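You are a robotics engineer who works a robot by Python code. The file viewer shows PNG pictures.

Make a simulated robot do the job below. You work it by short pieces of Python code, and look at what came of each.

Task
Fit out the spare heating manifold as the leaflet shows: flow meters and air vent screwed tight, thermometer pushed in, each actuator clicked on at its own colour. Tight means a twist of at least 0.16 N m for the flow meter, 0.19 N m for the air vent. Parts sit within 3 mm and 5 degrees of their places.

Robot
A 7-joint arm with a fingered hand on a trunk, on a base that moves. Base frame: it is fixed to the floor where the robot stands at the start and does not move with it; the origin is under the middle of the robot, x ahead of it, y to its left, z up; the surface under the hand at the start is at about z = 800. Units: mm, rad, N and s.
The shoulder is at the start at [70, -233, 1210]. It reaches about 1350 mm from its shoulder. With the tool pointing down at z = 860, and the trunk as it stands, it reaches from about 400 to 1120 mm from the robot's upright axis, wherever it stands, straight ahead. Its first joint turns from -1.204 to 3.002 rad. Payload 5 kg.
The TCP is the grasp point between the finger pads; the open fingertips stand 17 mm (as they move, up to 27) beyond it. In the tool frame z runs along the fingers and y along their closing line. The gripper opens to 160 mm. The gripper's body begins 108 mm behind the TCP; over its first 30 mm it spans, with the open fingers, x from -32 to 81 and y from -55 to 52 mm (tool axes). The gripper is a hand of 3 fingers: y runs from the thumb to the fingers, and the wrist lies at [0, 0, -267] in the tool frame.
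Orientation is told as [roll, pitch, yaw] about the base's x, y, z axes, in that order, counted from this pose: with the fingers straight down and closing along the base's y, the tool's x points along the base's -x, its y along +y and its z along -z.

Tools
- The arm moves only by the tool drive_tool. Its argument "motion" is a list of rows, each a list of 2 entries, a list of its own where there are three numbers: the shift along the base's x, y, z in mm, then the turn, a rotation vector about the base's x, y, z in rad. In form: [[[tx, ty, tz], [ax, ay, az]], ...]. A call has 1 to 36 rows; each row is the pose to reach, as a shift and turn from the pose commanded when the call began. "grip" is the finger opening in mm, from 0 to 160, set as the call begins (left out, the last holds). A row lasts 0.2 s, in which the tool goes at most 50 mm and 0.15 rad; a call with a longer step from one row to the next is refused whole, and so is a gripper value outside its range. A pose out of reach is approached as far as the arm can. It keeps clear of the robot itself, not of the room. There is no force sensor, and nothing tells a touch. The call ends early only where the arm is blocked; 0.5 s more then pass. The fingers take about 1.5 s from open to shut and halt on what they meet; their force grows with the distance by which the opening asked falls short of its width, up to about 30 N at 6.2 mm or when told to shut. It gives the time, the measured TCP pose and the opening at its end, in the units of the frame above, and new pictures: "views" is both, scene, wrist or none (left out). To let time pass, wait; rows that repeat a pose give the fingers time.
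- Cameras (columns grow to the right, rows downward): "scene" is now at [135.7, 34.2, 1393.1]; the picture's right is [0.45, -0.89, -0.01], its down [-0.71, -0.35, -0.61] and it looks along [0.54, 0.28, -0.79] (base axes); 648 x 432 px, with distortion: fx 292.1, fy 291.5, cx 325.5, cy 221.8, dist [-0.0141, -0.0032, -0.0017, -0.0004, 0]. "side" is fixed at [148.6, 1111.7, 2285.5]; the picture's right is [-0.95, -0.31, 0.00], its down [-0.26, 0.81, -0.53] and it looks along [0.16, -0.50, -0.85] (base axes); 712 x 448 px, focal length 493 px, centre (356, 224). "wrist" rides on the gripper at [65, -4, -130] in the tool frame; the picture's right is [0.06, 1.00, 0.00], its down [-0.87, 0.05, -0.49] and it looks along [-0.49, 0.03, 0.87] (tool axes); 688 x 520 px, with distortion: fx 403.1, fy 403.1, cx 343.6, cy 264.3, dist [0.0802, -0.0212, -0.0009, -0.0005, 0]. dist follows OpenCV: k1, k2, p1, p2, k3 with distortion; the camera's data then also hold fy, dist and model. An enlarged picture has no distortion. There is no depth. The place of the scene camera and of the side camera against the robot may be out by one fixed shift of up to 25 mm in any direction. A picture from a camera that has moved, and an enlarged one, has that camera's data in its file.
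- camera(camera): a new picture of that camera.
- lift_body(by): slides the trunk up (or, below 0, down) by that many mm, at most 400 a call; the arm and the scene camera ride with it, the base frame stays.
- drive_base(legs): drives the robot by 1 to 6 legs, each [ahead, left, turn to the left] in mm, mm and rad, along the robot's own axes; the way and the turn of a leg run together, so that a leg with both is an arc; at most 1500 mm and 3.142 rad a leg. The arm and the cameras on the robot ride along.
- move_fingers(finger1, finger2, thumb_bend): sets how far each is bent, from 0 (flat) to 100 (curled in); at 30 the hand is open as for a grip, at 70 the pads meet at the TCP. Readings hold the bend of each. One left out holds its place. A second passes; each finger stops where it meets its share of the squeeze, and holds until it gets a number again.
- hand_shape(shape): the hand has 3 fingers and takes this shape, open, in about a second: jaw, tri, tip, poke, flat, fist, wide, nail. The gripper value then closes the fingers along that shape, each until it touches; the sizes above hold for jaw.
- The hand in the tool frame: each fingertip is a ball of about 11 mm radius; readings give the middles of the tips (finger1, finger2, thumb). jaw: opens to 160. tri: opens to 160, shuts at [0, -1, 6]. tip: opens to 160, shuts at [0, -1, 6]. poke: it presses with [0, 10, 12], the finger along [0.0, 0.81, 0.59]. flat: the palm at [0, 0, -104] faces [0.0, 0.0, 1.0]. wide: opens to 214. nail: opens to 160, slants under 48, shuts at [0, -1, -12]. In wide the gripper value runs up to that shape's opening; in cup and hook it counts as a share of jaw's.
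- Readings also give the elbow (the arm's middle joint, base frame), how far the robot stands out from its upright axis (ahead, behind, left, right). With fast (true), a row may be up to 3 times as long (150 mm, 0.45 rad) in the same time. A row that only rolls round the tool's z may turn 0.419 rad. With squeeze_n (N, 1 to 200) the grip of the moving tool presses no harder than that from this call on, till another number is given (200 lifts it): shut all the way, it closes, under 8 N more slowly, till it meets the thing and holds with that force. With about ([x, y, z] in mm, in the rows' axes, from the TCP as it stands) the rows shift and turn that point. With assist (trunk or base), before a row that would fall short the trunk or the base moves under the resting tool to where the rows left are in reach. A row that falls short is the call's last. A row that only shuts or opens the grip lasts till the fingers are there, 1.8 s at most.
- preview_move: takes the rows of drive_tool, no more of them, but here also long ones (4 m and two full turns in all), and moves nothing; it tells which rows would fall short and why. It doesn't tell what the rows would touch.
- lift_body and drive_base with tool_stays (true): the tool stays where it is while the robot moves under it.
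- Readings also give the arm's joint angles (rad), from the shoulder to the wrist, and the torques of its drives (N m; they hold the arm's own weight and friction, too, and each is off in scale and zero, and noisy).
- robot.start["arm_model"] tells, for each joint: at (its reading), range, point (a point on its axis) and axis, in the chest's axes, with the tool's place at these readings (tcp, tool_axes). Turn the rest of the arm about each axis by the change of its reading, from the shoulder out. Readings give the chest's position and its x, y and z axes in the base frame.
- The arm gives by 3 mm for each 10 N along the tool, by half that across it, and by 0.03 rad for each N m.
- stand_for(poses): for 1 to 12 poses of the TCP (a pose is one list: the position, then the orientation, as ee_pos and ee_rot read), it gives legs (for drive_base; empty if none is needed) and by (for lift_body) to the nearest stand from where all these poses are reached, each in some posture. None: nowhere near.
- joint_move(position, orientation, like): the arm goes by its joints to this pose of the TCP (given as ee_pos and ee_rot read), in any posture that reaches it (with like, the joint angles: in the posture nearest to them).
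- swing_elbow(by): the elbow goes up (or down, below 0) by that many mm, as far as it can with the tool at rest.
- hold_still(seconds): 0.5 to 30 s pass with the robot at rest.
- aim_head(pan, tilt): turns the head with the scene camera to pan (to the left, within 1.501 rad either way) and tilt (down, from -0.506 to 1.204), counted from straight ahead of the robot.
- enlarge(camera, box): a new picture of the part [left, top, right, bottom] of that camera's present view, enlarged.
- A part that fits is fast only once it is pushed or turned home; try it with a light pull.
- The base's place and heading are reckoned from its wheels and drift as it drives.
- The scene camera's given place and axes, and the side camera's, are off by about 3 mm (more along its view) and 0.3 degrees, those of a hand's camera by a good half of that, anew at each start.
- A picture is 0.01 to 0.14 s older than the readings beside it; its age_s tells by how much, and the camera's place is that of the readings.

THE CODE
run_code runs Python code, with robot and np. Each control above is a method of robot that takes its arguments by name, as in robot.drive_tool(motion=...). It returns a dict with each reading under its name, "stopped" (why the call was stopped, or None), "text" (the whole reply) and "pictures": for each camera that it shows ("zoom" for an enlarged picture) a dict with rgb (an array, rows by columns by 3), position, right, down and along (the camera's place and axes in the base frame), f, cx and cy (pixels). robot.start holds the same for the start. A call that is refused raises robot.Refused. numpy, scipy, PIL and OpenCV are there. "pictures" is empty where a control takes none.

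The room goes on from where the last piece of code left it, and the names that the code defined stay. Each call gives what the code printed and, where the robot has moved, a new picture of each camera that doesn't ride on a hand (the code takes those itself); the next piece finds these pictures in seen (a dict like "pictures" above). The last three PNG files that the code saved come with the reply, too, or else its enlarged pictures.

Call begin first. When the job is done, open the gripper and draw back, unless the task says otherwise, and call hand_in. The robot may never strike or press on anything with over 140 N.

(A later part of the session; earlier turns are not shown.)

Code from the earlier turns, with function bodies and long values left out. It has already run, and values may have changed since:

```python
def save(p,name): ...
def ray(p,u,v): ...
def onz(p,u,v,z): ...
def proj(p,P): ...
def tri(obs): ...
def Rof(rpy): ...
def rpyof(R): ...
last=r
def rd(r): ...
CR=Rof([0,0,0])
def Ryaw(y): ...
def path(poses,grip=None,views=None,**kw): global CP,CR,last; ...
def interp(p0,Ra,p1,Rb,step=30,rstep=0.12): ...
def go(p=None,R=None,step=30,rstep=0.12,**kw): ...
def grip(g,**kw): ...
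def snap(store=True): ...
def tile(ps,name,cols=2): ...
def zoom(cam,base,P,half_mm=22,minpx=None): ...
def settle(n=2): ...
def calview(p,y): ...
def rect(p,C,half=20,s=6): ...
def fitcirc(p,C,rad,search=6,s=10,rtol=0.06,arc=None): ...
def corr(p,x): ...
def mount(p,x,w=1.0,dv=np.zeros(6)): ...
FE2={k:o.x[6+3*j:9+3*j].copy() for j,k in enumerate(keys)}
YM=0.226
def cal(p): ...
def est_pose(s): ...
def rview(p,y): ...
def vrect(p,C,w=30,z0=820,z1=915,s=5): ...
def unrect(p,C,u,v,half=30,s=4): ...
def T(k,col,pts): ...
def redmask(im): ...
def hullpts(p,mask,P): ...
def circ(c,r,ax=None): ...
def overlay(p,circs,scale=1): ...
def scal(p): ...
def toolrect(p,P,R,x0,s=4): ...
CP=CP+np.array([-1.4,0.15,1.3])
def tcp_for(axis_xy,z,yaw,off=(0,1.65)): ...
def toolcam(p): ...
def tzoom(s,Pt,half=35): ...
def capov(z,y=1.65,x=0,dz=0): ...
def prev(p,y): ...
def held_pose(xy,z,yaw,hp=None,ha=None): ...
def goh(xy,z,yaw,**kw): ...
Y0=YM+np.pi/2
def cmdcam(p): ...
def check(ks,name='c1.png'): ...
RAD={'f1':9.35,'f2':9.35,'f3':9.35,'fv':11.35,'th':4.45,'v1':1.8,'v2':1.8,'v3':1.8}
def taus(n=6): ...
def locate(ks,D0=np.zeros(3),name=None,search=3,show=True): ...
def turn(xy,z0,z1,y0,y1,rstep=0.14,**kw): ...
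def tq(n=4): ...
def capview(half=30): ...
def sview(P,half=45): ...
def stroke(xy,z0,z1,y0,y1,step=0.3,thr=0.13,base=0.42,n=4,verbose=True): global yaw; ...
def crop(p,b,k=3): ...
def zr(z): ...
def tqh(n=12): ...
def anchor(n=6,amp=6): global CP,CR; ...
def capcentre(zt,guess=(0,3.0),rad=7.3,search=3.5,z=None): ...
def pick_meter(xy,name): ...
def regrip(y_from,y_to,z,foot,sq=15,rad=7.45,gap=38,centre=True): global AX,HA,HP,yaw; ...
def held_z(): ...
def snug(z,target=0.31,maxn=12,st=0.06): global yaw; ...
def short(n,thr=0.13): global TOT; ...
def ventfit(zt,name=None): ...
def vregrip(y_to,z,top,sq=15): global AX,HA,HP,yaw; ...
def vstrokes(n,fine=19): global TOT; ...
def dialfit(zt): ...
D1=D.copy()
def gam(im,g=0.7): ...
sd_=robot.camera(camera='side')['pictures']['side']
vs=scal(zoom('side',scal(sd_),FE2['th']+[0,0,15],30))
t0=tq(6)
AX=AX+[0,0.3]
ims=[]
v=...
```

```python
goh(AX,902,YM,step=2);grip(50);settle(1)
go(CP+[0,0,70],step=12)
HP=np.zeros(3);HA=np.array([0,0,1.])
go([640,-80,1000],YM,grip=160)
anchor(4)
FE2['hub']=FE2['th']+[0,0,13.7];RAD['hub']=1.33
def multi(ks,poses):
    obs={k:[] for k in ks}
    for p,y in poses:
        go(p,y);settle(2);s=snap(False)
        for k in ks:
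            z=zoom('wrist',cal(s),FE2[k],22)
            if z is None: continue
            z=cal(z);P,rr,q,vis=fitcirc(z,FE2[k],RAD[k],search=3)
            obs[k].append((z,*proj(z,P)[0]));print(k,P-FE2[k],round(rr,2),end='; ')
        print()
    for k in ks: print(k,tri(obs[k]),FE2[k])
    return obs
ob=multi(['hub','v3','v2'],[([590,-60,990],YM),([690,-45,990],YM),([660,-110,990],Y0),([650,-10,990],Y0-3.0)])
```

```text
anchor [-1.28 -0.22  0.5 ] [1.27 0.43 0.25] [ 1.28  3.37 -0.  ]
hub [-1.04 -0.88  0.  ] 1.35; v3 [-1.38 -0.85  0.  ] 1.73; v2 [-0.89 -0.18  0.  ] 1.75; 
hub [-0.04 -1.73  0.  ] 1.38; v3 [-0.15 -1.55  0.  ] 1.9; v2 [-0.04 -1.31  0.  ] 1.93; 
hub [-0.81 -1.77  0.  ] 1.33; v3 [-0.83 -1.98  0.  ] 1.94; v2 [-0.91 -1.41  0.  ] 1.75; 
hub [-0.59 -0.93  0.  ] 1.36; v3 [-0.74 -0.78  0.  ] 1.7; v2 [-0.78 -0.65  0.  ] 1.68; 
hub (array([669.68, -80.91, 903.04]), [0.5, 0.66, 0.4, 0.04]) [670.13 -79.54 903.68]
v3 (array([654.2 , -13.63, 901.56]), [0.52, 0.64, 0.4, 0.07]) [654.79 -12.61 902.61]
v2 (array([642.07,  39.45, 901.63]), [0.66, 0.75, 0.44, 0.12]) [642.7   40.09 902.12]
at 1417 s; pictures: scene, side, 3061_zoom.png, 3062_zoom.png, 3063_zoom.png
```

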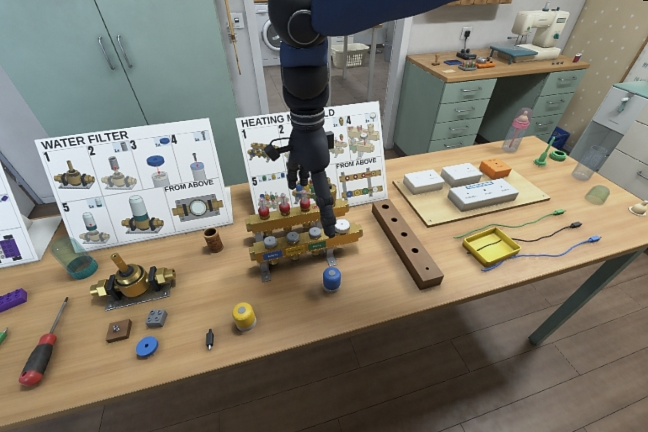

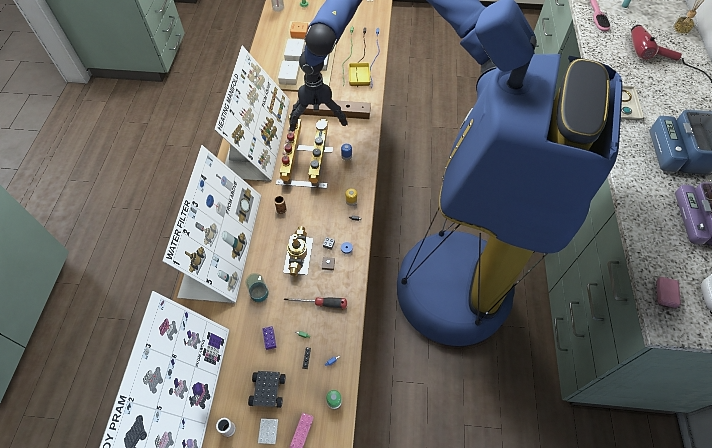

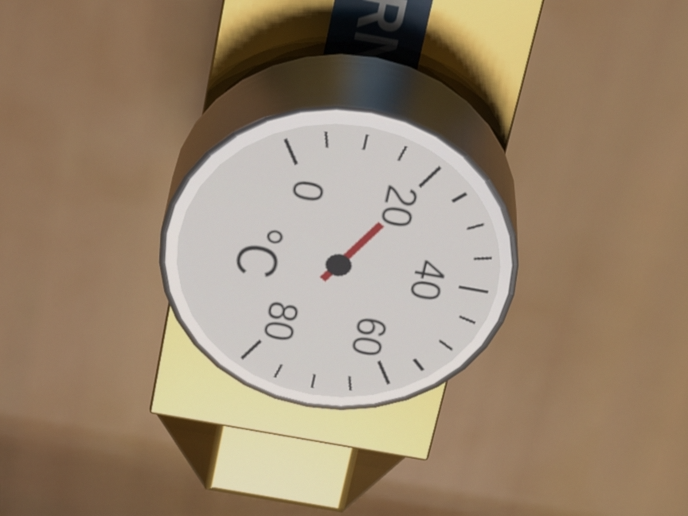

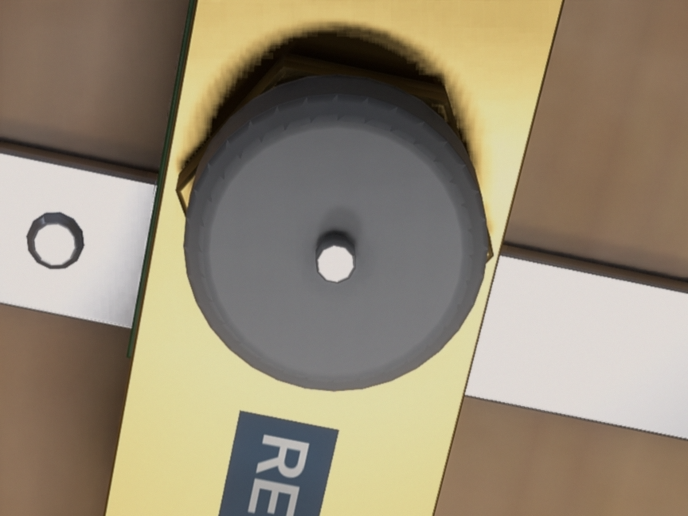

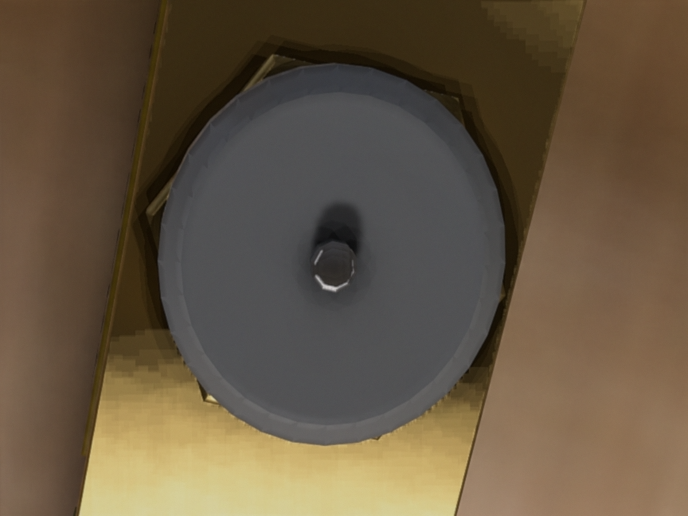

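```python
HP=np.array([0,4.4,0.])
AXT=np.array([669.7,-80.9])
goh(AXT,990,YM,grip=0,squeeze_n=5);settle(2)
goh(AXT,928,YM,step=10);settle(2);t0=tq(6);rd(last)
P,rr,q,vis=fitcirc(capview(34),np.array([0,4.4,928-903.3]),1.33,search=4);print(P,rr)
ims=[]
for zz in [923,921,919,917,915,913]:
    goh(AXT,zz,YM,step=1.5);r=settle(1);t=tq(4)
    print(zz,np.array(r['ee_pos'])-CP,r['finger_gap'],t-t0)
    if t[0]-t0[0]<-9: break
ims=[capview(34)]
goh(AXT,960,YM,step=8);settle(1)
v=sview(FE2['th']+[0,0,15],30);ims.append(gam(vrect(v,FE2['th'],25,870,925,6)))
tile(ims,'i4.png')
```

```text
t 1425.6 pos [671.9, -85.3, 928.5] rot [-0.003, 0.001, 0.227] gap 0.0 stopped None
  tips [[14.6, 5.8, 4.9], [-14.8, 5.2, 5.6], [-0.1, -8.4, 3.4]] bend [72.0, 72.0, 70.0] q [2.135, 0.443, -2.149, 2.039, -1.077, 0.311, 1.297] tau [35.47, -4.61, 23.25, -5.73, -0.43, -0.44, 0.23]
[-3.88  3.85 24.7 ] 1.404005237419048
923 [ 0.61 -0.51  0.2 ] 0.0 [ 1.12  0.23 -0.38  0.52  0.04  0.01  0.04]
921 [ 1.41 -1.01  0.2 ] 0.0 [ 0.9  -0.18 -0.26  0.05  0.07  0.11  0.01]
919 [ 1.11 -1.31 -0.5 ] 0.0 [-0.13 -0.69 -0.42  0.62  0.43  0.02  0.08]
917 [ 1.21 -1.51  1.1 ] 0.0 [-2.2  -1.4  -2.21  0.85  0.93 -0.05 -0.08]
915 [ 1.31 -1.31  3.  ] 0.0 [-4.74 -1.16 -4.45  1.31  1.24 -0.25  0.04]
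913 [ 1.21 -1.31  4.9 ] 0.0 [-5.77 -2.69 -6.02  2.04  1.28  0.28  0.02]
at 1441 s; pictures: scene, side, i4.png
```

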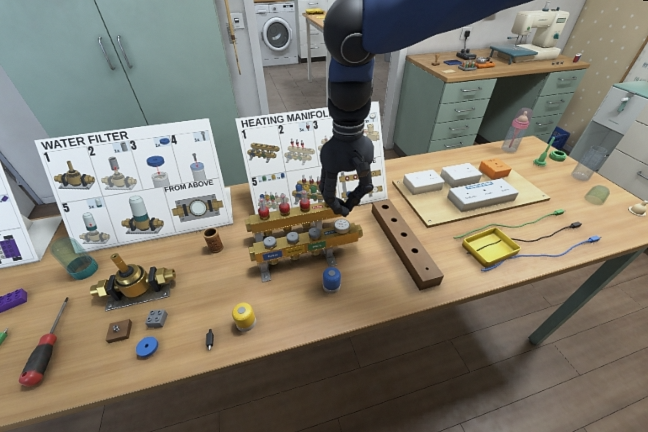

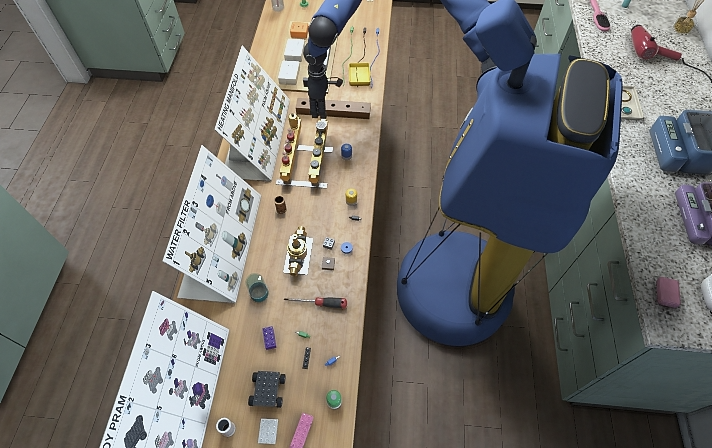

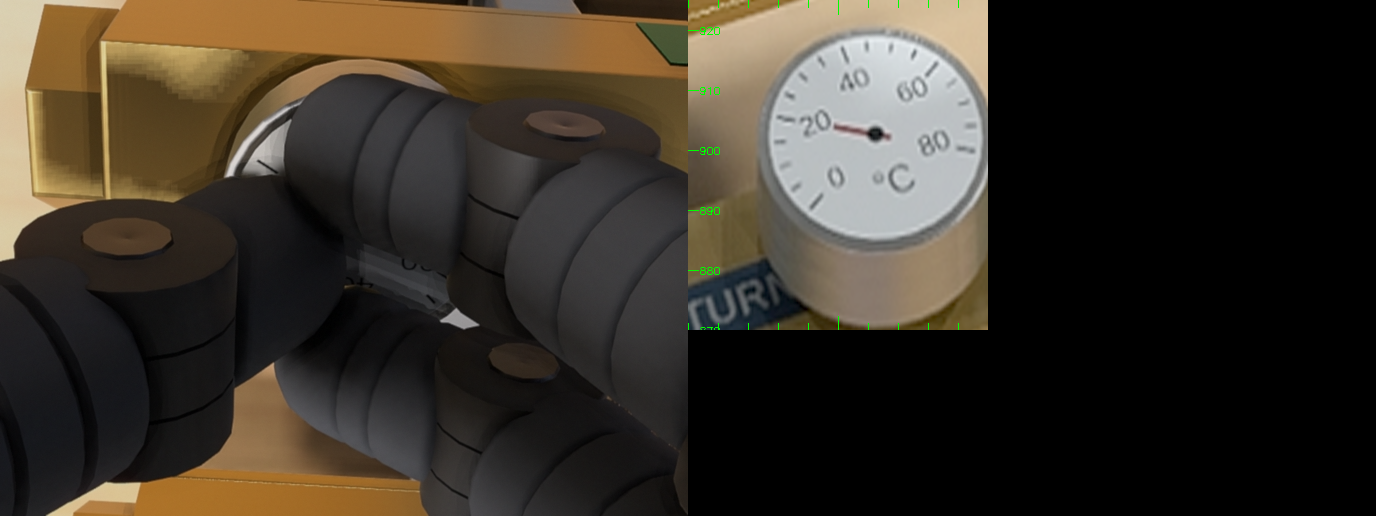

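```python
go([600,-70,1000],YM,grip=160,squeeze_n=15)
FE2['blue']=np.array([561.2,-50.1,855]);FE2['yel']=np.array([479,140,855.]);RAD['blue']=RAD['yel']=7.5
AV=[]
for p,y in [([520,-60,960],YM),([600,-50,990],YM),([540,20,960],YM-0.6),([500,60,950],Y0),([470,150,950],YM),([500,130,960],-0.9)]:
    go(p,y);settle(2);s=snap(False)
    zs={k:cal(zoom('wrist',cal(s),FE2[k]-[0,0,20],45)) for k in('blue','yel')}
    AV.append((cal(s),zs));print(last['ee_pos'],last['joint angles'])
ims=[]
for k in('blue','yel'):
    for s,zs in AV: ims.append(rect(zs[k],FE2[k],35,3) if zs[k] is not None else np.zeros((210,210,3),np.uint8))
tile(ims,'j1.png',6)
tile([AV[2][0],AV[3][0]],'j2.png')
```

```text
[519.1, -58.4, 960.0] [2.203, 0.445, -2.021, 2.354, -1.073, 0.293, 1.627]
[601.3, -50.5, 988.8] [2.222, 0.426, -2.051, 2.166, -1.098, 0.38, 1.459]
[541.0, 20.8, 958.8] [2.147, 0.305, -1.951, 2.229, -1.098, 0.321, 2.265]
[500.8, 59.3, 950.4] [2.211, 0.201, -1.997, 2.274, -0.958, 0.298, 0.234]
[470.6, 151.2, 950.3] [2.126, 0.049, -1.85, 2.189, -1.056, 0.312, 1.913]
[502.4, 129.7, 961.2] [2.075, 0.124, -1.817, 2.159, -1.141, 0.325, 2.937]
at 1459 s; pictures: scene, side, j1.png, j2.png
```

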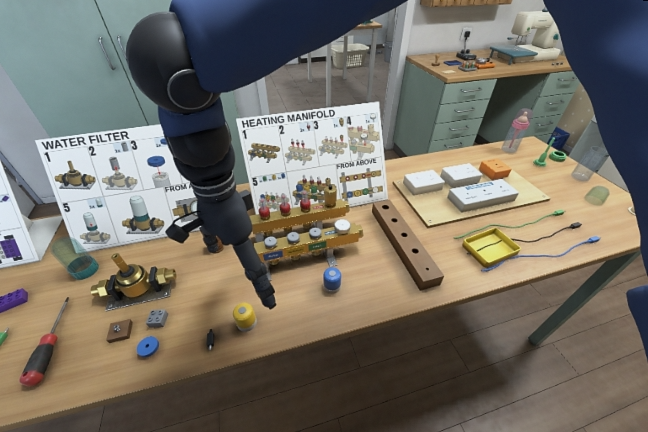

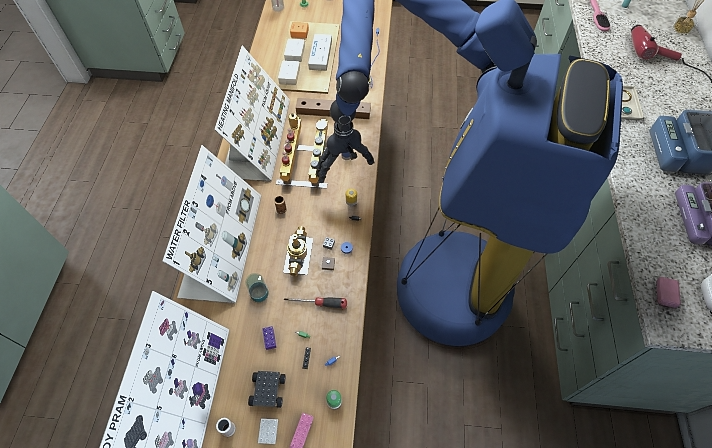

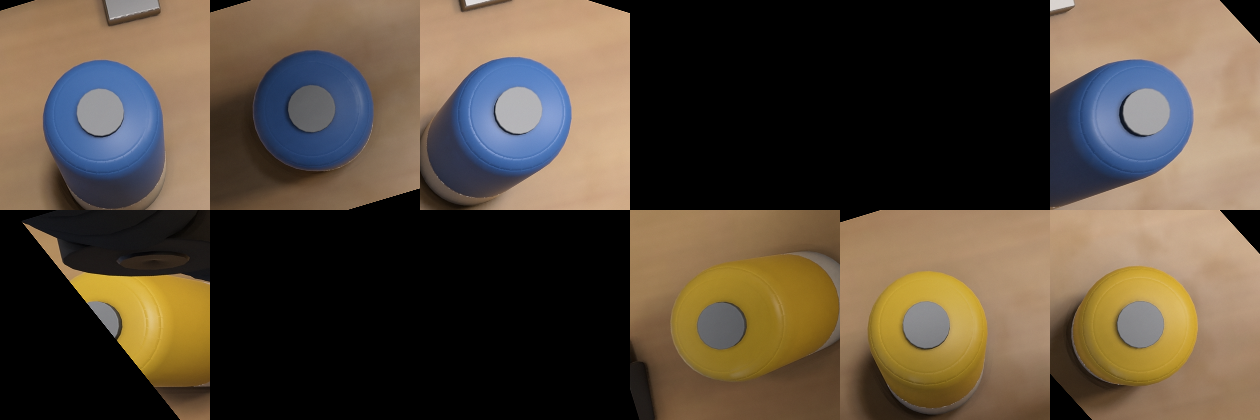

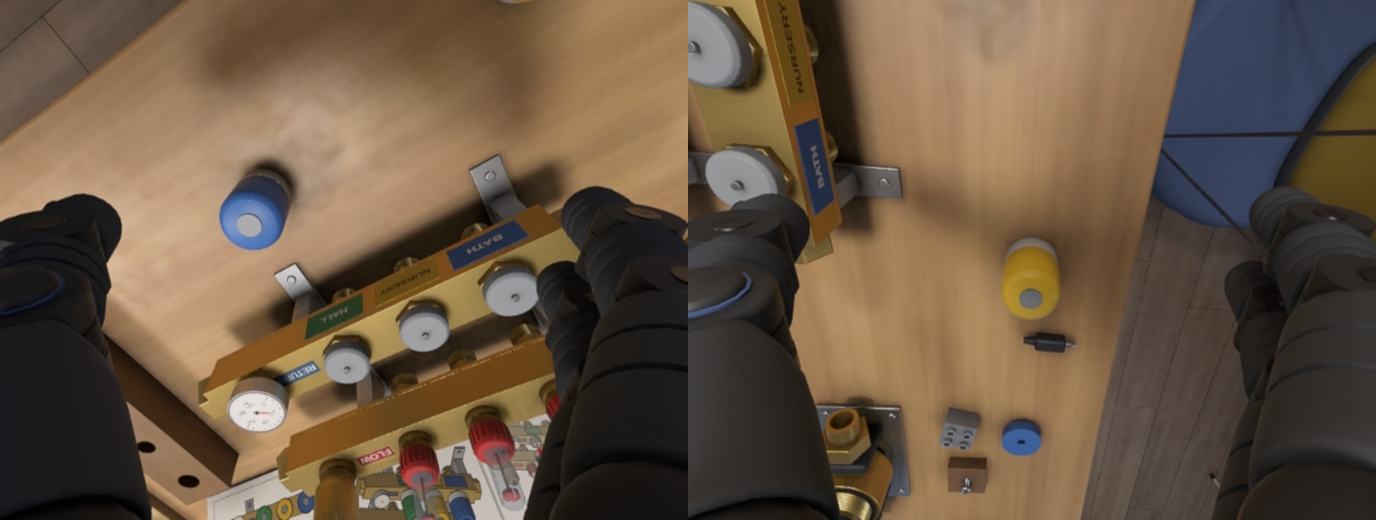

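```python
for k,idx in (('blue',[0,1,2,5]),('yel',[3,4,5])):
    obs=[]
    for i in idx:
        z=AV[i][1][k];P,rr,q,vis=fitcirc(z,FE2[k],7.8,search=7);obs.append((z,*proj(z,P)[0]));print(k,P,rr)
    X,e=tri(obs);print(k,X,e);FE2[k]=X
c=list(FE2['blue'][:2]);zt=FE2['blue'][2]
cy=list(FE2['yel'][:2])
tile([overlay(AV[5][1]['blue'],[circ(c+[800],20),circ(c+[811],20),circ(c+[zt-8],20),circ(c+[zt],7.7)]),overlay(AV[3][1]['yel'],[circ(cy+[800],20),circ(cy+[811],20),circ(cy+[zt-8],20),circ(cy+[zt],7.7)])],'j3.png')
```

```text
blue [558.74 -48.52 855.  ] 7.830635454297092
blue [559.99 -48.94 855.  ] 7.8315887467379515
blue [559.39 -47.94 855.  ] 7.808441366362388
blue [558.89 -47.14 855.  ] 7.797457390495995
blue [559.8  -48.61 853.3 ] [0.42, 0.39, 0.17, 0.24]
yel [475.35 144.78 855.  ] 7.898344306936957
yel [475.78 146.23 855.  ] 7.829750577533167
yel [475.85 144.72 855.  ] 7.8094016362759815
yel [475.64 145.29 854.97] [0.53, 0.95, 0.61]
at 1459 s; pictures: j3.png
```

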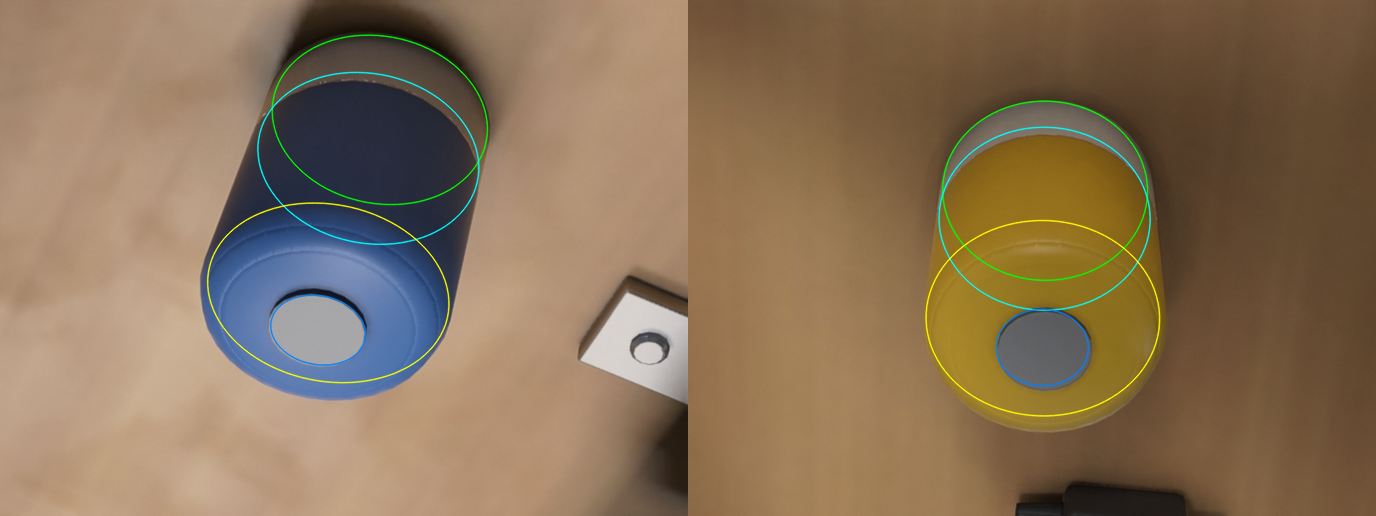

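```python
RAD['blue']=RAD['yel']=7.85
def actfit(zt,y=1.9,search=4):
    z=capview(36)
    P,rr,q,vis=fitcirc(z,np.array([0,y,zt]),7.85,search=search,rtol=0.03)
    ov=overlay(z,[circ([P[0],P[1],zt+54],20.6),circ([P[0],P[1],zt+41],20.6),circ([P[0],P[1],zt+6],20.6),circ([0,y,zt],7.85)])
    ov[:160,:160]=vis
    print('disc',P,round(rr,2));return P,ov
def pick_act(xy,yw,name):
    global HP,HA
    HP=np.array([0,1.9,0.]);HA=np.array([0,0,1.])
    goh(xy,900,yw,grip=54,step=15);r=settle(2)
    P,ov0=actfit(900-854,search=6)
    d=(CR@np.array([P[0],P[1]-1.9,0]))[:2];xy=np.array(xy[:2])+d
    goh(xy,841,yw,step=12);r=settle(3);rd(r)
    for k in range(2):
        P,ov1=actfit(841-854)
        d=(CR@np.array([P[0],P[1]-1.9,0]))[:2]
        if np.linalg.norm(d)<0.6: break
        xy=xy+0.8*d;goh(xy,841,yw);settle(2)
    r=grip(0,squeeze_n=20);r=settle(2);rd(r)
    go(CP+[0,0,20],step=5);go(CP+[0,0,50],step=15);r=settle(2);rd(r)
    P,ov2=actfit(841-854)
    tile([ov1,ov2],name);return P
HP=np.array([0,1.9,0.]);HA=np.array([0,0,1.])
go([540,20,980],YM,grip=54)
goh(FE2['blue'],960,YM)
P=pick_act(FE2['blue'],YM,'j4.png')
```

```text
disc [ 0.35  3.45 46.  ] 7.82
t 1465.7 pos [560.9, -49.4, 840.8] rot [-0.009, -0.001, 0.223] gap 52.6 stopped None
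  tips [[15.6, 36.7, 7.2], [-14.5, 38.1, 6.8], [-0.1, -38.4, 4.9]] bend [57.0, 56.0, 57.0] q [1.997, 0.391, -2.107, 2.241, -1.061, 0.093, 1.545] tau [34.25, -1.45, 22.57, -2.6, -0.36, -0.42, 0.51]
disc [  0.41   1.7  -13.  ] 7.88
t 1467.7 pos [560.9, -49.4, 840.6] rot [-0.009, -0.001, 0.223] gap 32.5 stopped None
  tips [[15.9, 28.5, 6.5], [-15.0, 26.0, 6.0], [0.4, -26.9, 4.5]] bend [62.0, 62.0, 62.0] q [1.997, 0.391, -2.108, 2.241, -1.061, 0.091, 1.545] tau [34.67, -2.07, 22.91, -2.93, -0.37, -0.25, 0.49]
t 1470.6 pos [559.8, -48.6, 911.8] rot [-0.009, -0.001, 0.223] gap 32.5 stopped None
  tips [[15.9, 28.5, 6.5], [-15.0, 26.0, 6.0], [0.4, -26.9, 4.5]] bend [62.0, 62.0, 62.0] q [2.098, 0.415, -2.047, 2.26, -1.093, 0.216, 1.559] tau [33.03, -1.51, 22.13, -4.73, -0.38, -0.24, 0.26]
disc [ -0.16   2.83 -13.  ] 7.92
at 1471 s; pictures: scene, side, j4.png
```

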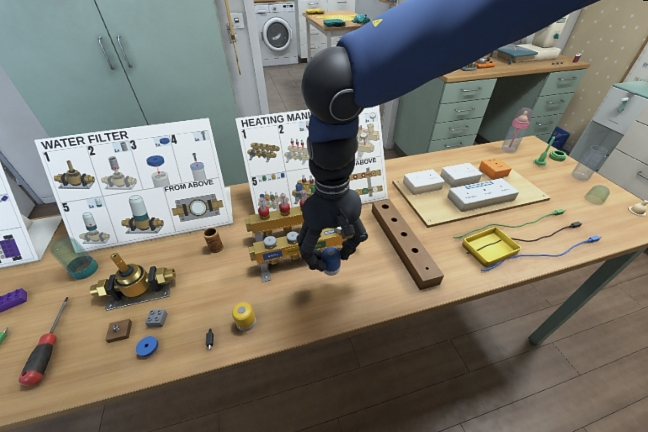

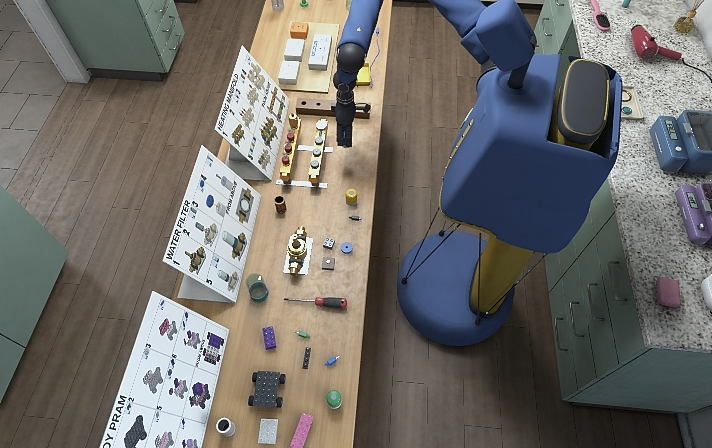

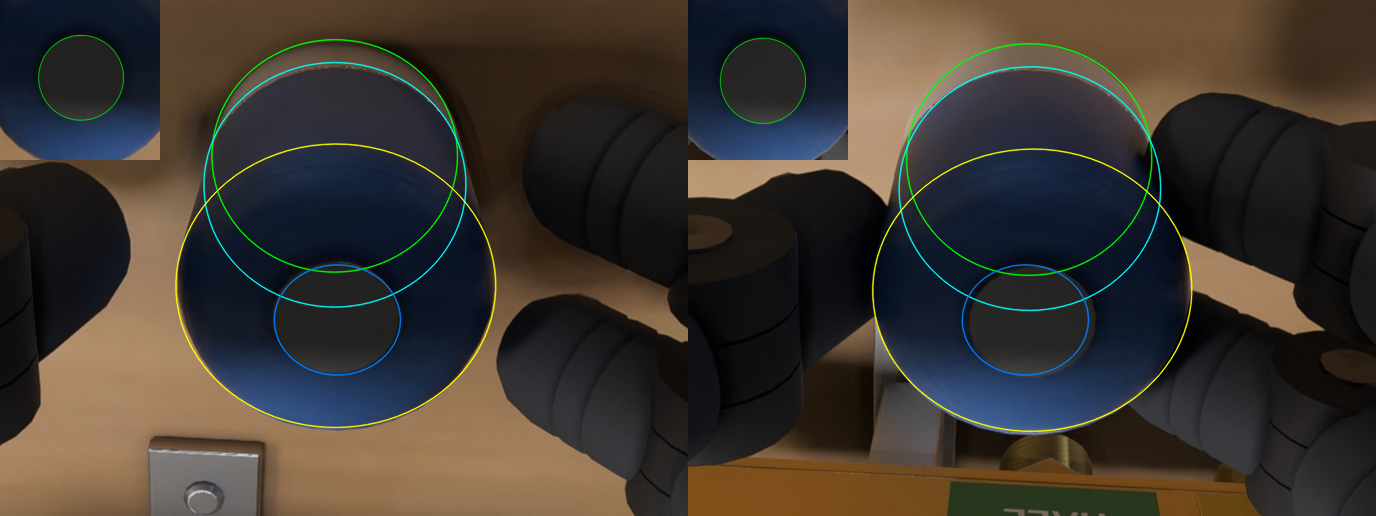

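```python
HP=np.array([0,2.7,0.]);HA=np.array([0,-0.01,1.])
go(CP+[0,0,90])
robot.aim_head(pan=0.05,tilt=0.8)
goh(FE2['v1'],1000,Y0);r=settle(2);rd(r)
D,s=locate(['v1','v2'],[0,0,0],'j5.png')
goh(FE2['v1']+D,955,Y0,step=10);r=settle(3);rd(r)
D,s=locate(['v2'],D,'j6.png')
```

```text
t 1476.6 pos [634.0, 93.2, 998.7] rot [0.0, 0.0, 1.796] gap 32.5 stopped None
  tips [[14.6, 27.4, 5.9], [-15.0, 26.0, 6.0], [-0.2, -26.6, 4.8]] bend [62.0, 62.0, 62.0] q [2.232, 0.162, -2.051, 1.957, -0.995, 0.471, -0.023] tau [34.2, 6.29, 22.38, -7.7, -0.34, -0.43, 0.43]
  D [-1.38  2.18 -2.05] dyaw -0.0141 res [ 1.77  0.25 -1.77 -0.23] [('v1', 1.75), ('v2', 1.71)]
t 1478.6 pos [633.7, 94.9, 953.4] rot [0.0, 0.0, 1.796] gap 32.5 stopped None
  tips [[14.6, 27.4, 5.9], [-15.0, 26.0, 6.0], [-0.2, -26.6, 4.8]] bend [62.0, 62.0, 62.0] q [2.178, 0.143, -2.077, 1.963, -0.972, 0.405, -0.009] tau [35.66, 6.2, 22.45, -7.55, -0.48, -0.45, 0.38]
  D [-2.31  2.02 -2.05] dyaw -0.0 res [0. 0.] [('v2', 1.72)]
at 1479 s; pictures: scene, side, j5.png, j6.png
```

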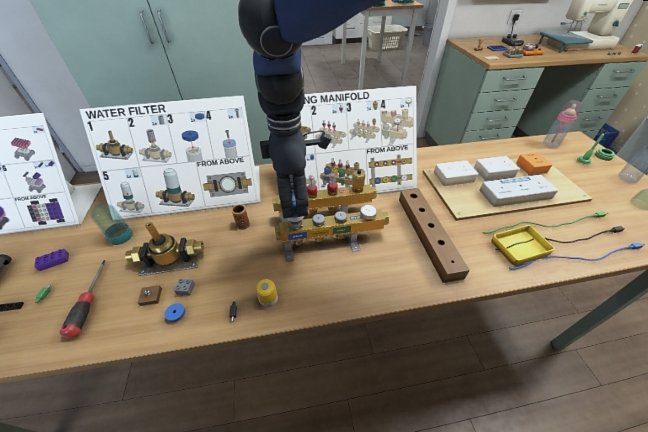

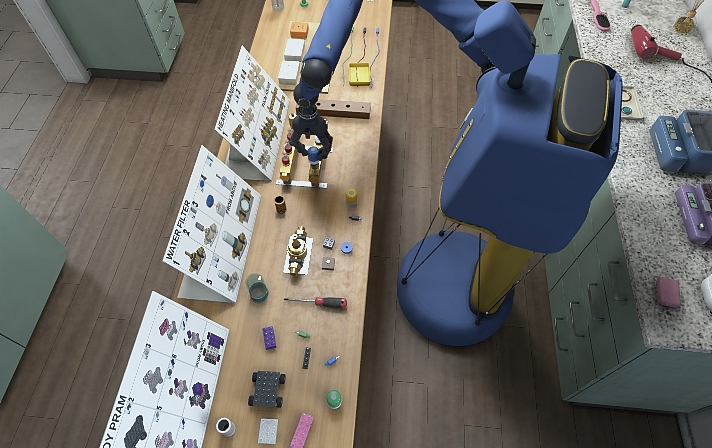

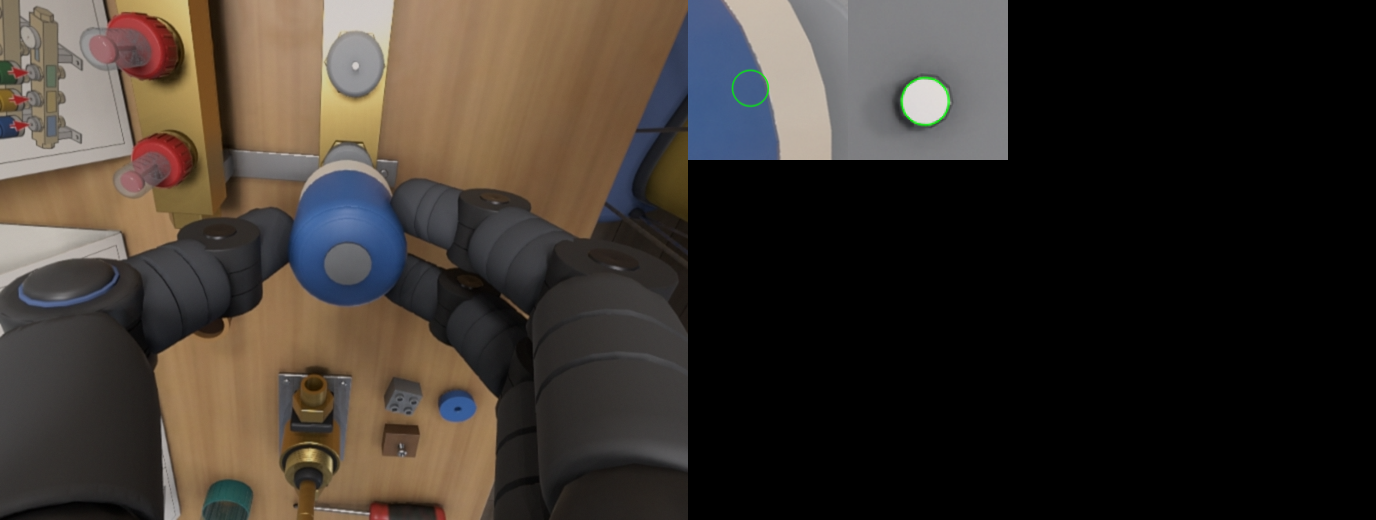

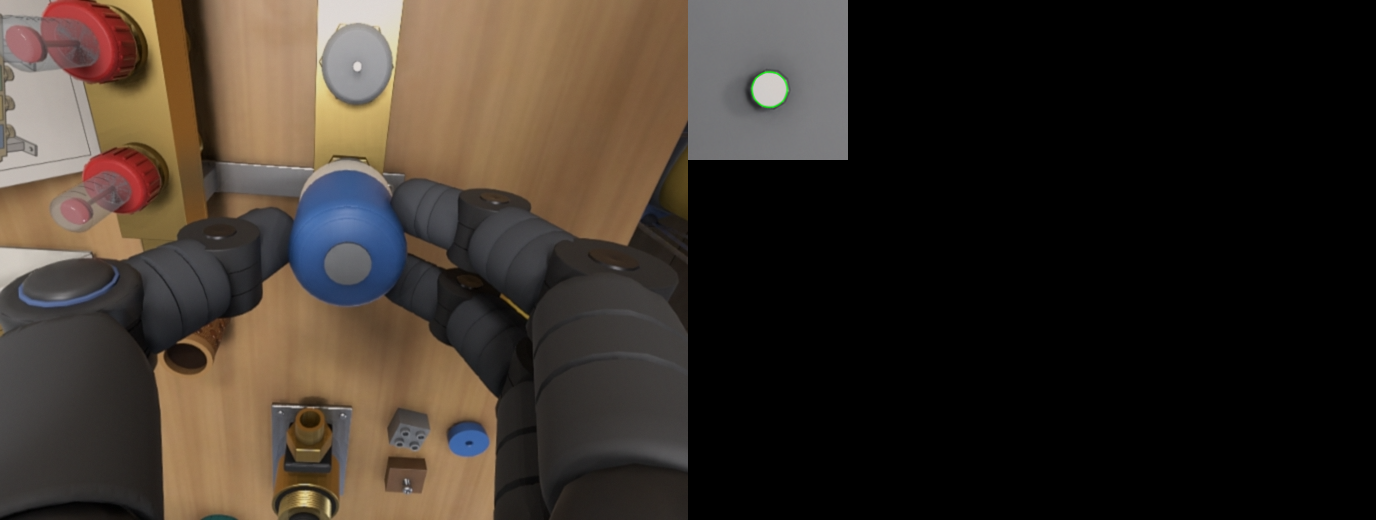

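```python
FE2['v1'][:2]=[630.6,92.55];FE2['v2'][:2]=[642.7,39.95]
D1=np.array([-2.3,2.1,0])
goh(FE2['v1']+D1,945,Y0,step=5);r=settle(3);rd(r)
D,s=locate(['v2'],D1)
def twoviews(P,z0=870,z1=925,w=32,s=9):
    v=sview(P,35)
    sd_=robot.camera(camera='side')['pictures']['side']
    vs=scal(zoom('side',scal(sd_),P,35))
    return [gam(vrect(v,P,w,z0,z1,s)),gam(vrect(vs,P,w,z0-10,z1+5,s))]
tile(twoviews(FE2['v1']),'j7.png')
```

```text
t 1480.2 pos [631.9, 95.8, 944.4] rot [0.0, 0.0, 1.796] gap 32.5 stopped None
  tips [[14.6, 27.4, 5.9], [-15.0, 26.0, 6.0], [-0.2, -26.6, 4.8]] bend [62.0, 62.0, 62.0] q [2.164, 0.141, -2.08, 1.967, -0.97, 0.387, -0.007] tau [35.6, 5.87, 22.0, -6.95, -0.2, -0.4, 0.43]
  D [-1.99  1.69 -0.  ] dyaw 0.0 res [-0.  0.] [('v2', 1.7)]
at 1480 s; pictures: scene, side, j7.png
```

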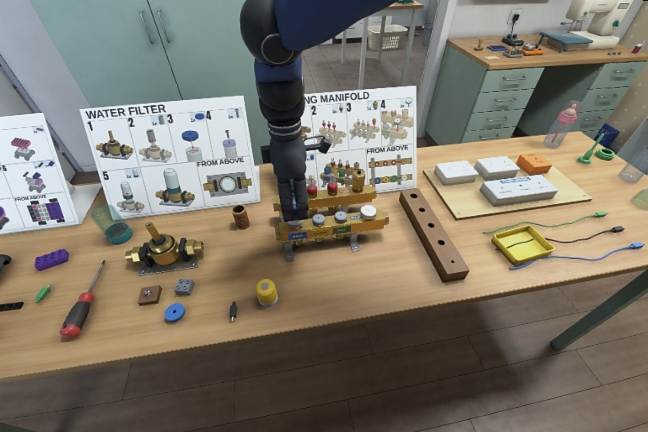

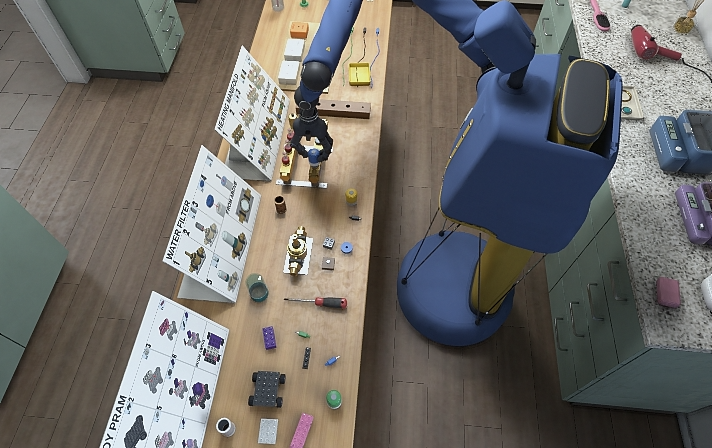

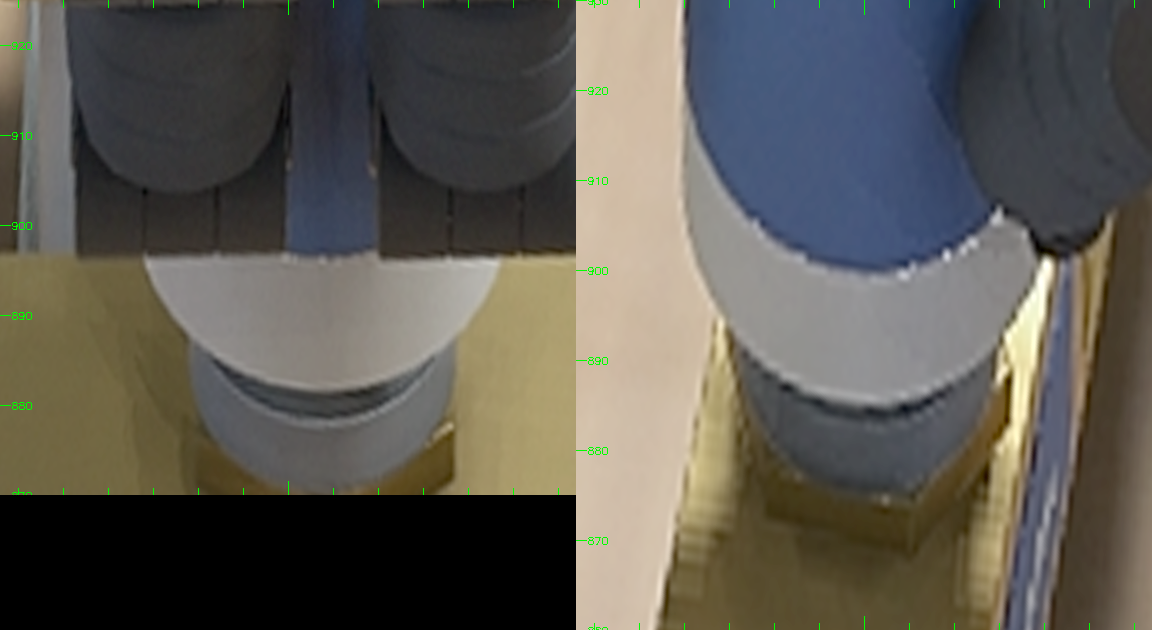

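```python
AX=(FE2['v1']+[-2.15,1.9,0])[:2]
t0=tq(6);print(t0)
ims=[]
def push(zs,lim=-9,zt=-13,show=True):
    for zz in zs:
        goh(AX,zz,Y0,step=1.5);r=settle(1);t=tq(4)
        print(zz,np.array(r['ee_pos'])-CP,r['finger_gap'],t-t0,end=' ')
        P,ov=actfit(zt,y=2.7)
        if show:
            v=sview(PV+[0,0,15],35);ims.append(gam(vrect(v,PV,32,860,915,5)))
        if t[0]-t0[0]<lim or P[0]<-3: break
PV=FE2['v1']
push([940,937,934,932,930,928,926,924],lim=-7)
tile(ims,'j8.png',4)
```

```text
[35.76  5.58 22.27 -6.4  -0.37 -0.34  0.46]
940 [ 1.22  0.75 -1.07] 32.5 [-0.03  0.96  0.45 -0.46 -0.01 -0.11  0.  ] disc [ -0.17   2.35 -13.  ] 7.91
937 [ 1.92 -1.05 -0.47] 32.5 [ 0.48 -0.25  0.57 -0.57  0.05 -0.   -0.01] disc [ -0.17   2.35 -13.  ] 7.91
934 [ 1.52 -1.15 -0.17] 32.5 [-0.19  0.42  0.26 -0.26  0.03  0.02 -0.04] disc [ -0.17   2.35 -13.  ] 7.91
932 [ 1.22 -1.15  1.03] 32.4 [ 0.01  0.73 -0.27 -0.35 -0.25  0.15 -0.1 ] disc [ -0.24   1.96 -13.  ] 7.92
930 [2.12 0.85 0.43] 32.4 [ 0.09  0.01 -0.22 -0.16 -0.14  0.12  0.03] disc [ -0.29   1.94 -13.  ] 7.92
928 [ 0.62 -0.85 -0.77] 32.4 [-0.26  0.48  0.05 -0.44 -0.1   0.05 -0.07] disc [ -0.32   1.93 -13.  ] 7.91
926 [ 0.72 -0.05 -0.57] 32.4 [-0.65  0.51  0.24  0.58 -0.14  0.11 -0.09] disc [ -0.31   1.95 -13.  ] 7.92
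924 [0.82 0.05 1.03] 32.5 [-1.46 -0.57 -1.82  0.18 -0.04  0.02 -0.11] disc [ -0.44   1.94 -13.  ] 7.93
at 1500 s; pictures: scene, side, j8.png
```

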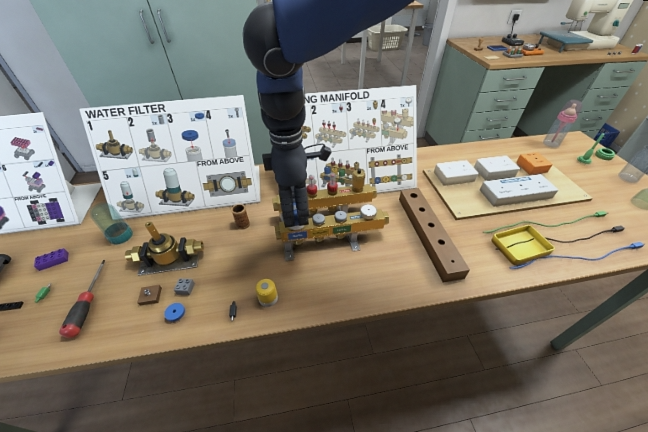

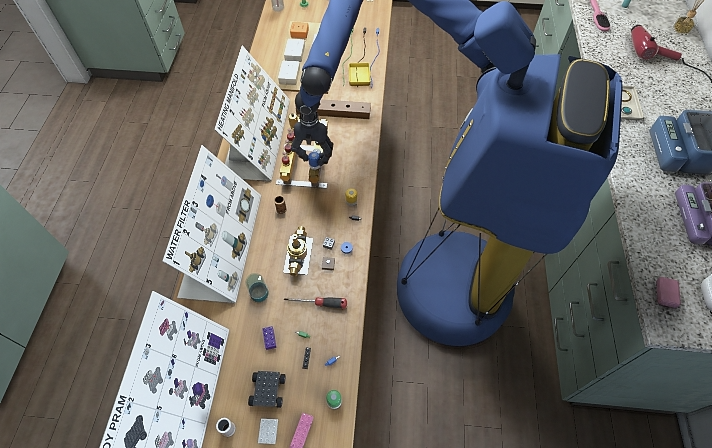

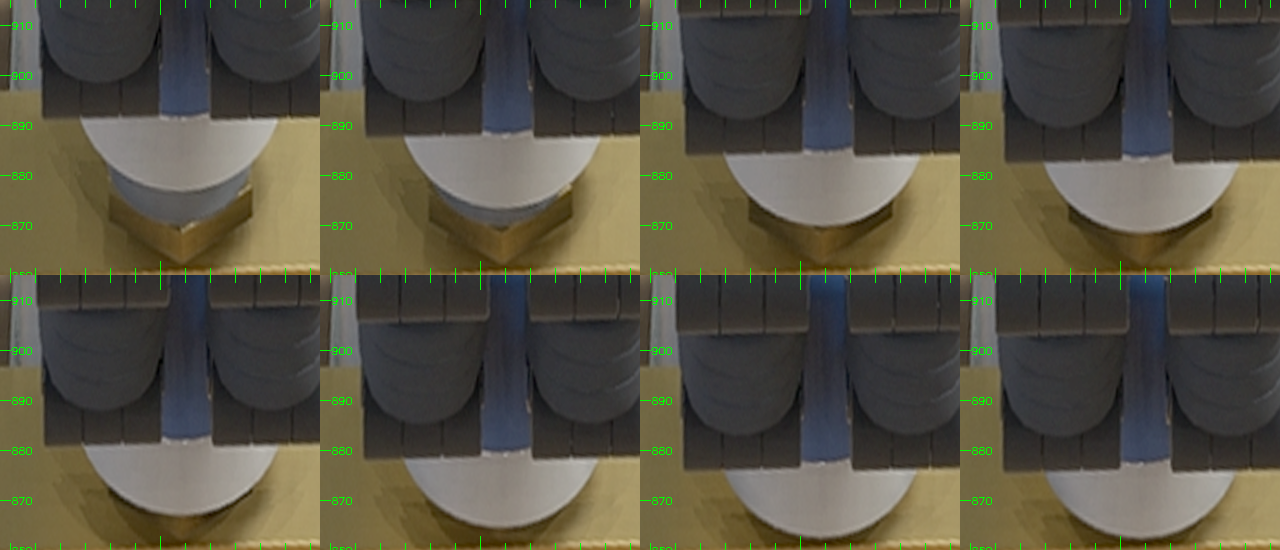

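```python
ims=[]
push([922.5,921,919.5,918,916.5,915],lim=-9)
tile(ims,'j9.png',4)
```

```text
922.5 [0.72 0.25 2.73] 32.5 [-3.95 -0.83 -5.9   1.45 -1.03 -0.04 -0.06] disc [ -0.79   2.03 -13.  ] 7.93
921 [0.82 0.15 4.13] 32.5 [-4.53 -0.4  -7.51  1.26 -0.97 -0.04 -0.02] disc [ -0.86   2.04 -13.  ] 7.94
919.5 [0.62 0.15 6.73] 33.2 [-6.03 -2.01 -9.33  1.87 -0.84 -0.19 -0.05] disc [ -1.02   2.14 -13.  ] 7.96
918 [0.92 0.15 8.03] 33.0 [ -7.58  -2.83 -10.45   2.42  -0.76  -0.17  -0.04] disc [ -1.12   2.43 -13.  ] 7.97
916.5 [1.02 0.25 9.33] 33.1 [ -8.28  -3.87 -11.81   1.81  -0.67  -0.5   -0.06] disc [ -1.23   2.61 -13.  ] 7.98
915 [1.32 0.35 9.33] 33.5 [-11.03  -5.23 -12.54   3.55   0.11   0.05  -0.03] disc [ -1.34   2.53 -13.  ] 8.0
at 1511 s; pictures: scene, side, j9.png
```

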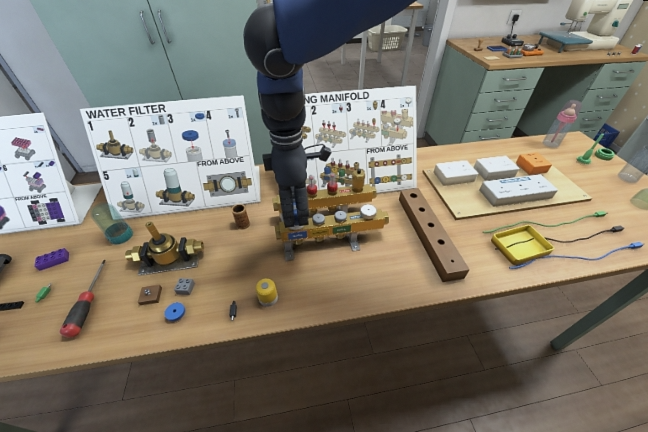

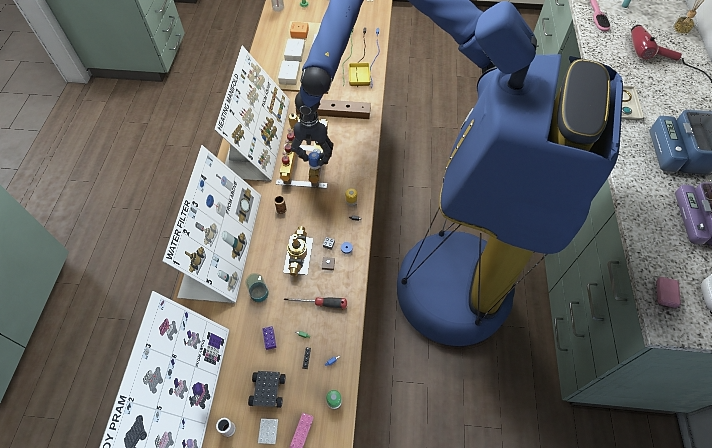

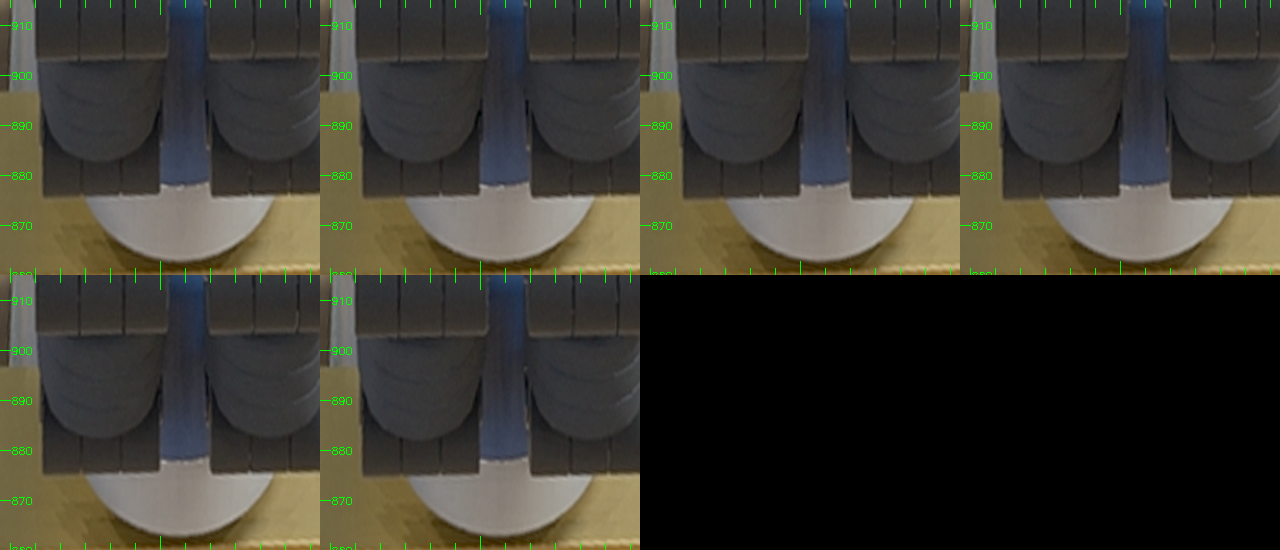

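```python
ims=[]
for zz in [920,924.5,926,927.5,929]:
    goh(AX,zz,Y0,step=1.5);r=settle(1);t=tq(5)
    print(zz,np.array(r['ee_pos'])-CP,r['finger_gap'],t-t0,end=' ')
    P,ov=actfit(-13,y=2.7)
    v=sview(PV+[0,0,15],35);ims.append(gam(vrect(v,PV,25,855,895,5)))
    if t[0]-t0[0]>3.5: break
tile(ims,'k1.png',5)
```

```text
920 [1.22 0.25 4.63] 33.5 [-6.84 -3.05 -8.46  2.63 -0.39  0.36  0.01] disc [ -1.17   2.42 -13.  ] 7.97
924.5 [0.22 0.25 2.53] 33.1 [-2.76 -1.44 -2.14  1.55  0.35  0.31 -0.05] disc [ -0.82   2.48 -13.  ] 7.95
926 [0.02 0.25 1.33] 33.0 [-0.76 -0.52 -0.11  1.12  0.3   0.64 -0.02] disc [ -0.66   2.2  -13.  ] 7.93
927.5 [0.12 0.25 0.03] 32.5 [ 0.3  -0.06  1.09 -0.01  0.04  0.24 -0.07] disc [ -0.59   2.36 -13.  ] 7.91
929 [ 1.12  1.05 -2.27] 32.8 [ 1.51  0.6   2.64 -0.76  0.02  0.08 -0.07] disc [ -0.48   2.42 -13.  ] 7.9
at 1523 s; pictures: scene, side, k1.png
```

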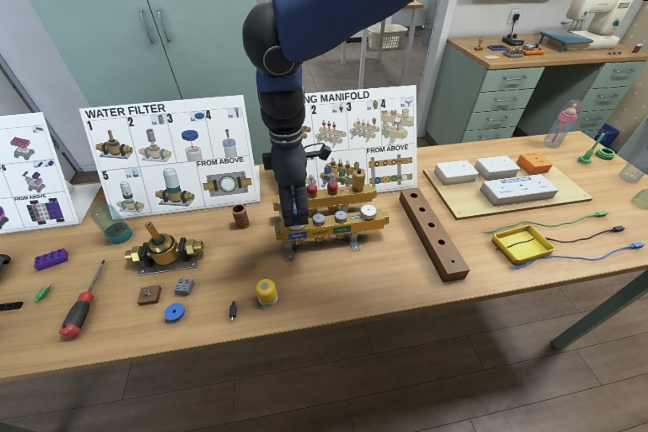

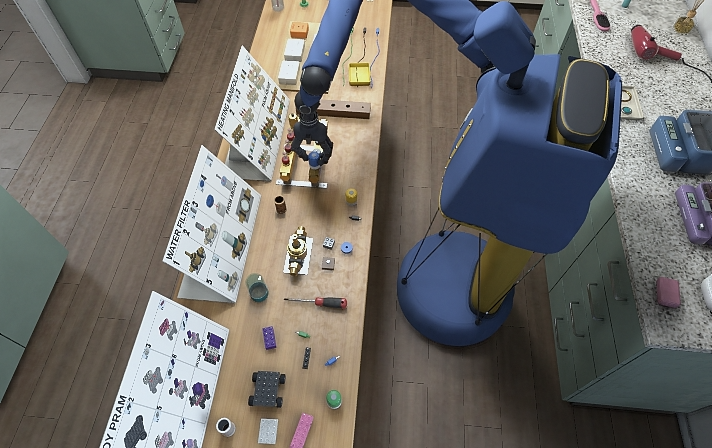

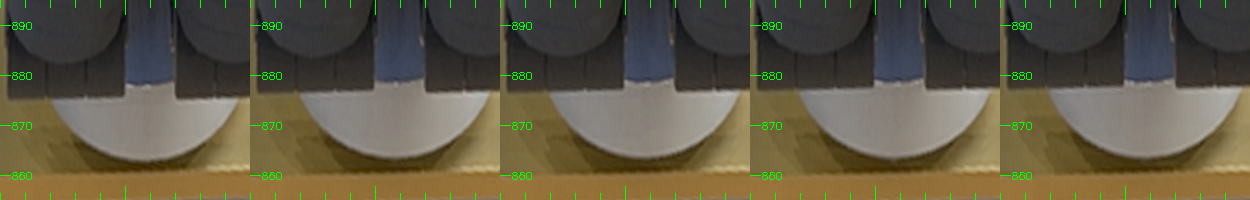

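```python
ims=[]
for zz in [930.5,932]:
    goh(AX,zz,Y0,step=1.5);r=settle(1);t=tq(6)
    print(zz,np.array(r['ee_pos'])-CP,r['finger_gap'],t-t0,end=' ')
    P,ov=actfit(-13,y=2.7)
    v=sview(PV+[0,0,15],35);ims.append(gam(vrect(v,PV,25,855,895,5)))
    if t[0]-t0[0]>3.5: break
tile(ims,'k2.png',5)
```

```text
930.5 [ 0.92  0.95 -3.47] 31.7 [ 2.96  1.67  4.5  -1.32  0.02  0.12  0.01] disc [ -0.3    2.17 -13.  ] 7.88
932 [1.02 0.65 0.33] 31.6 [ 0.36  0.71 -0.57 -0.04 -0.27  0.04 -0.05] disc [ -0.45   2.52 -13.  ] 7.91
at 1528 s; pictures: scene, side, k2.png
```

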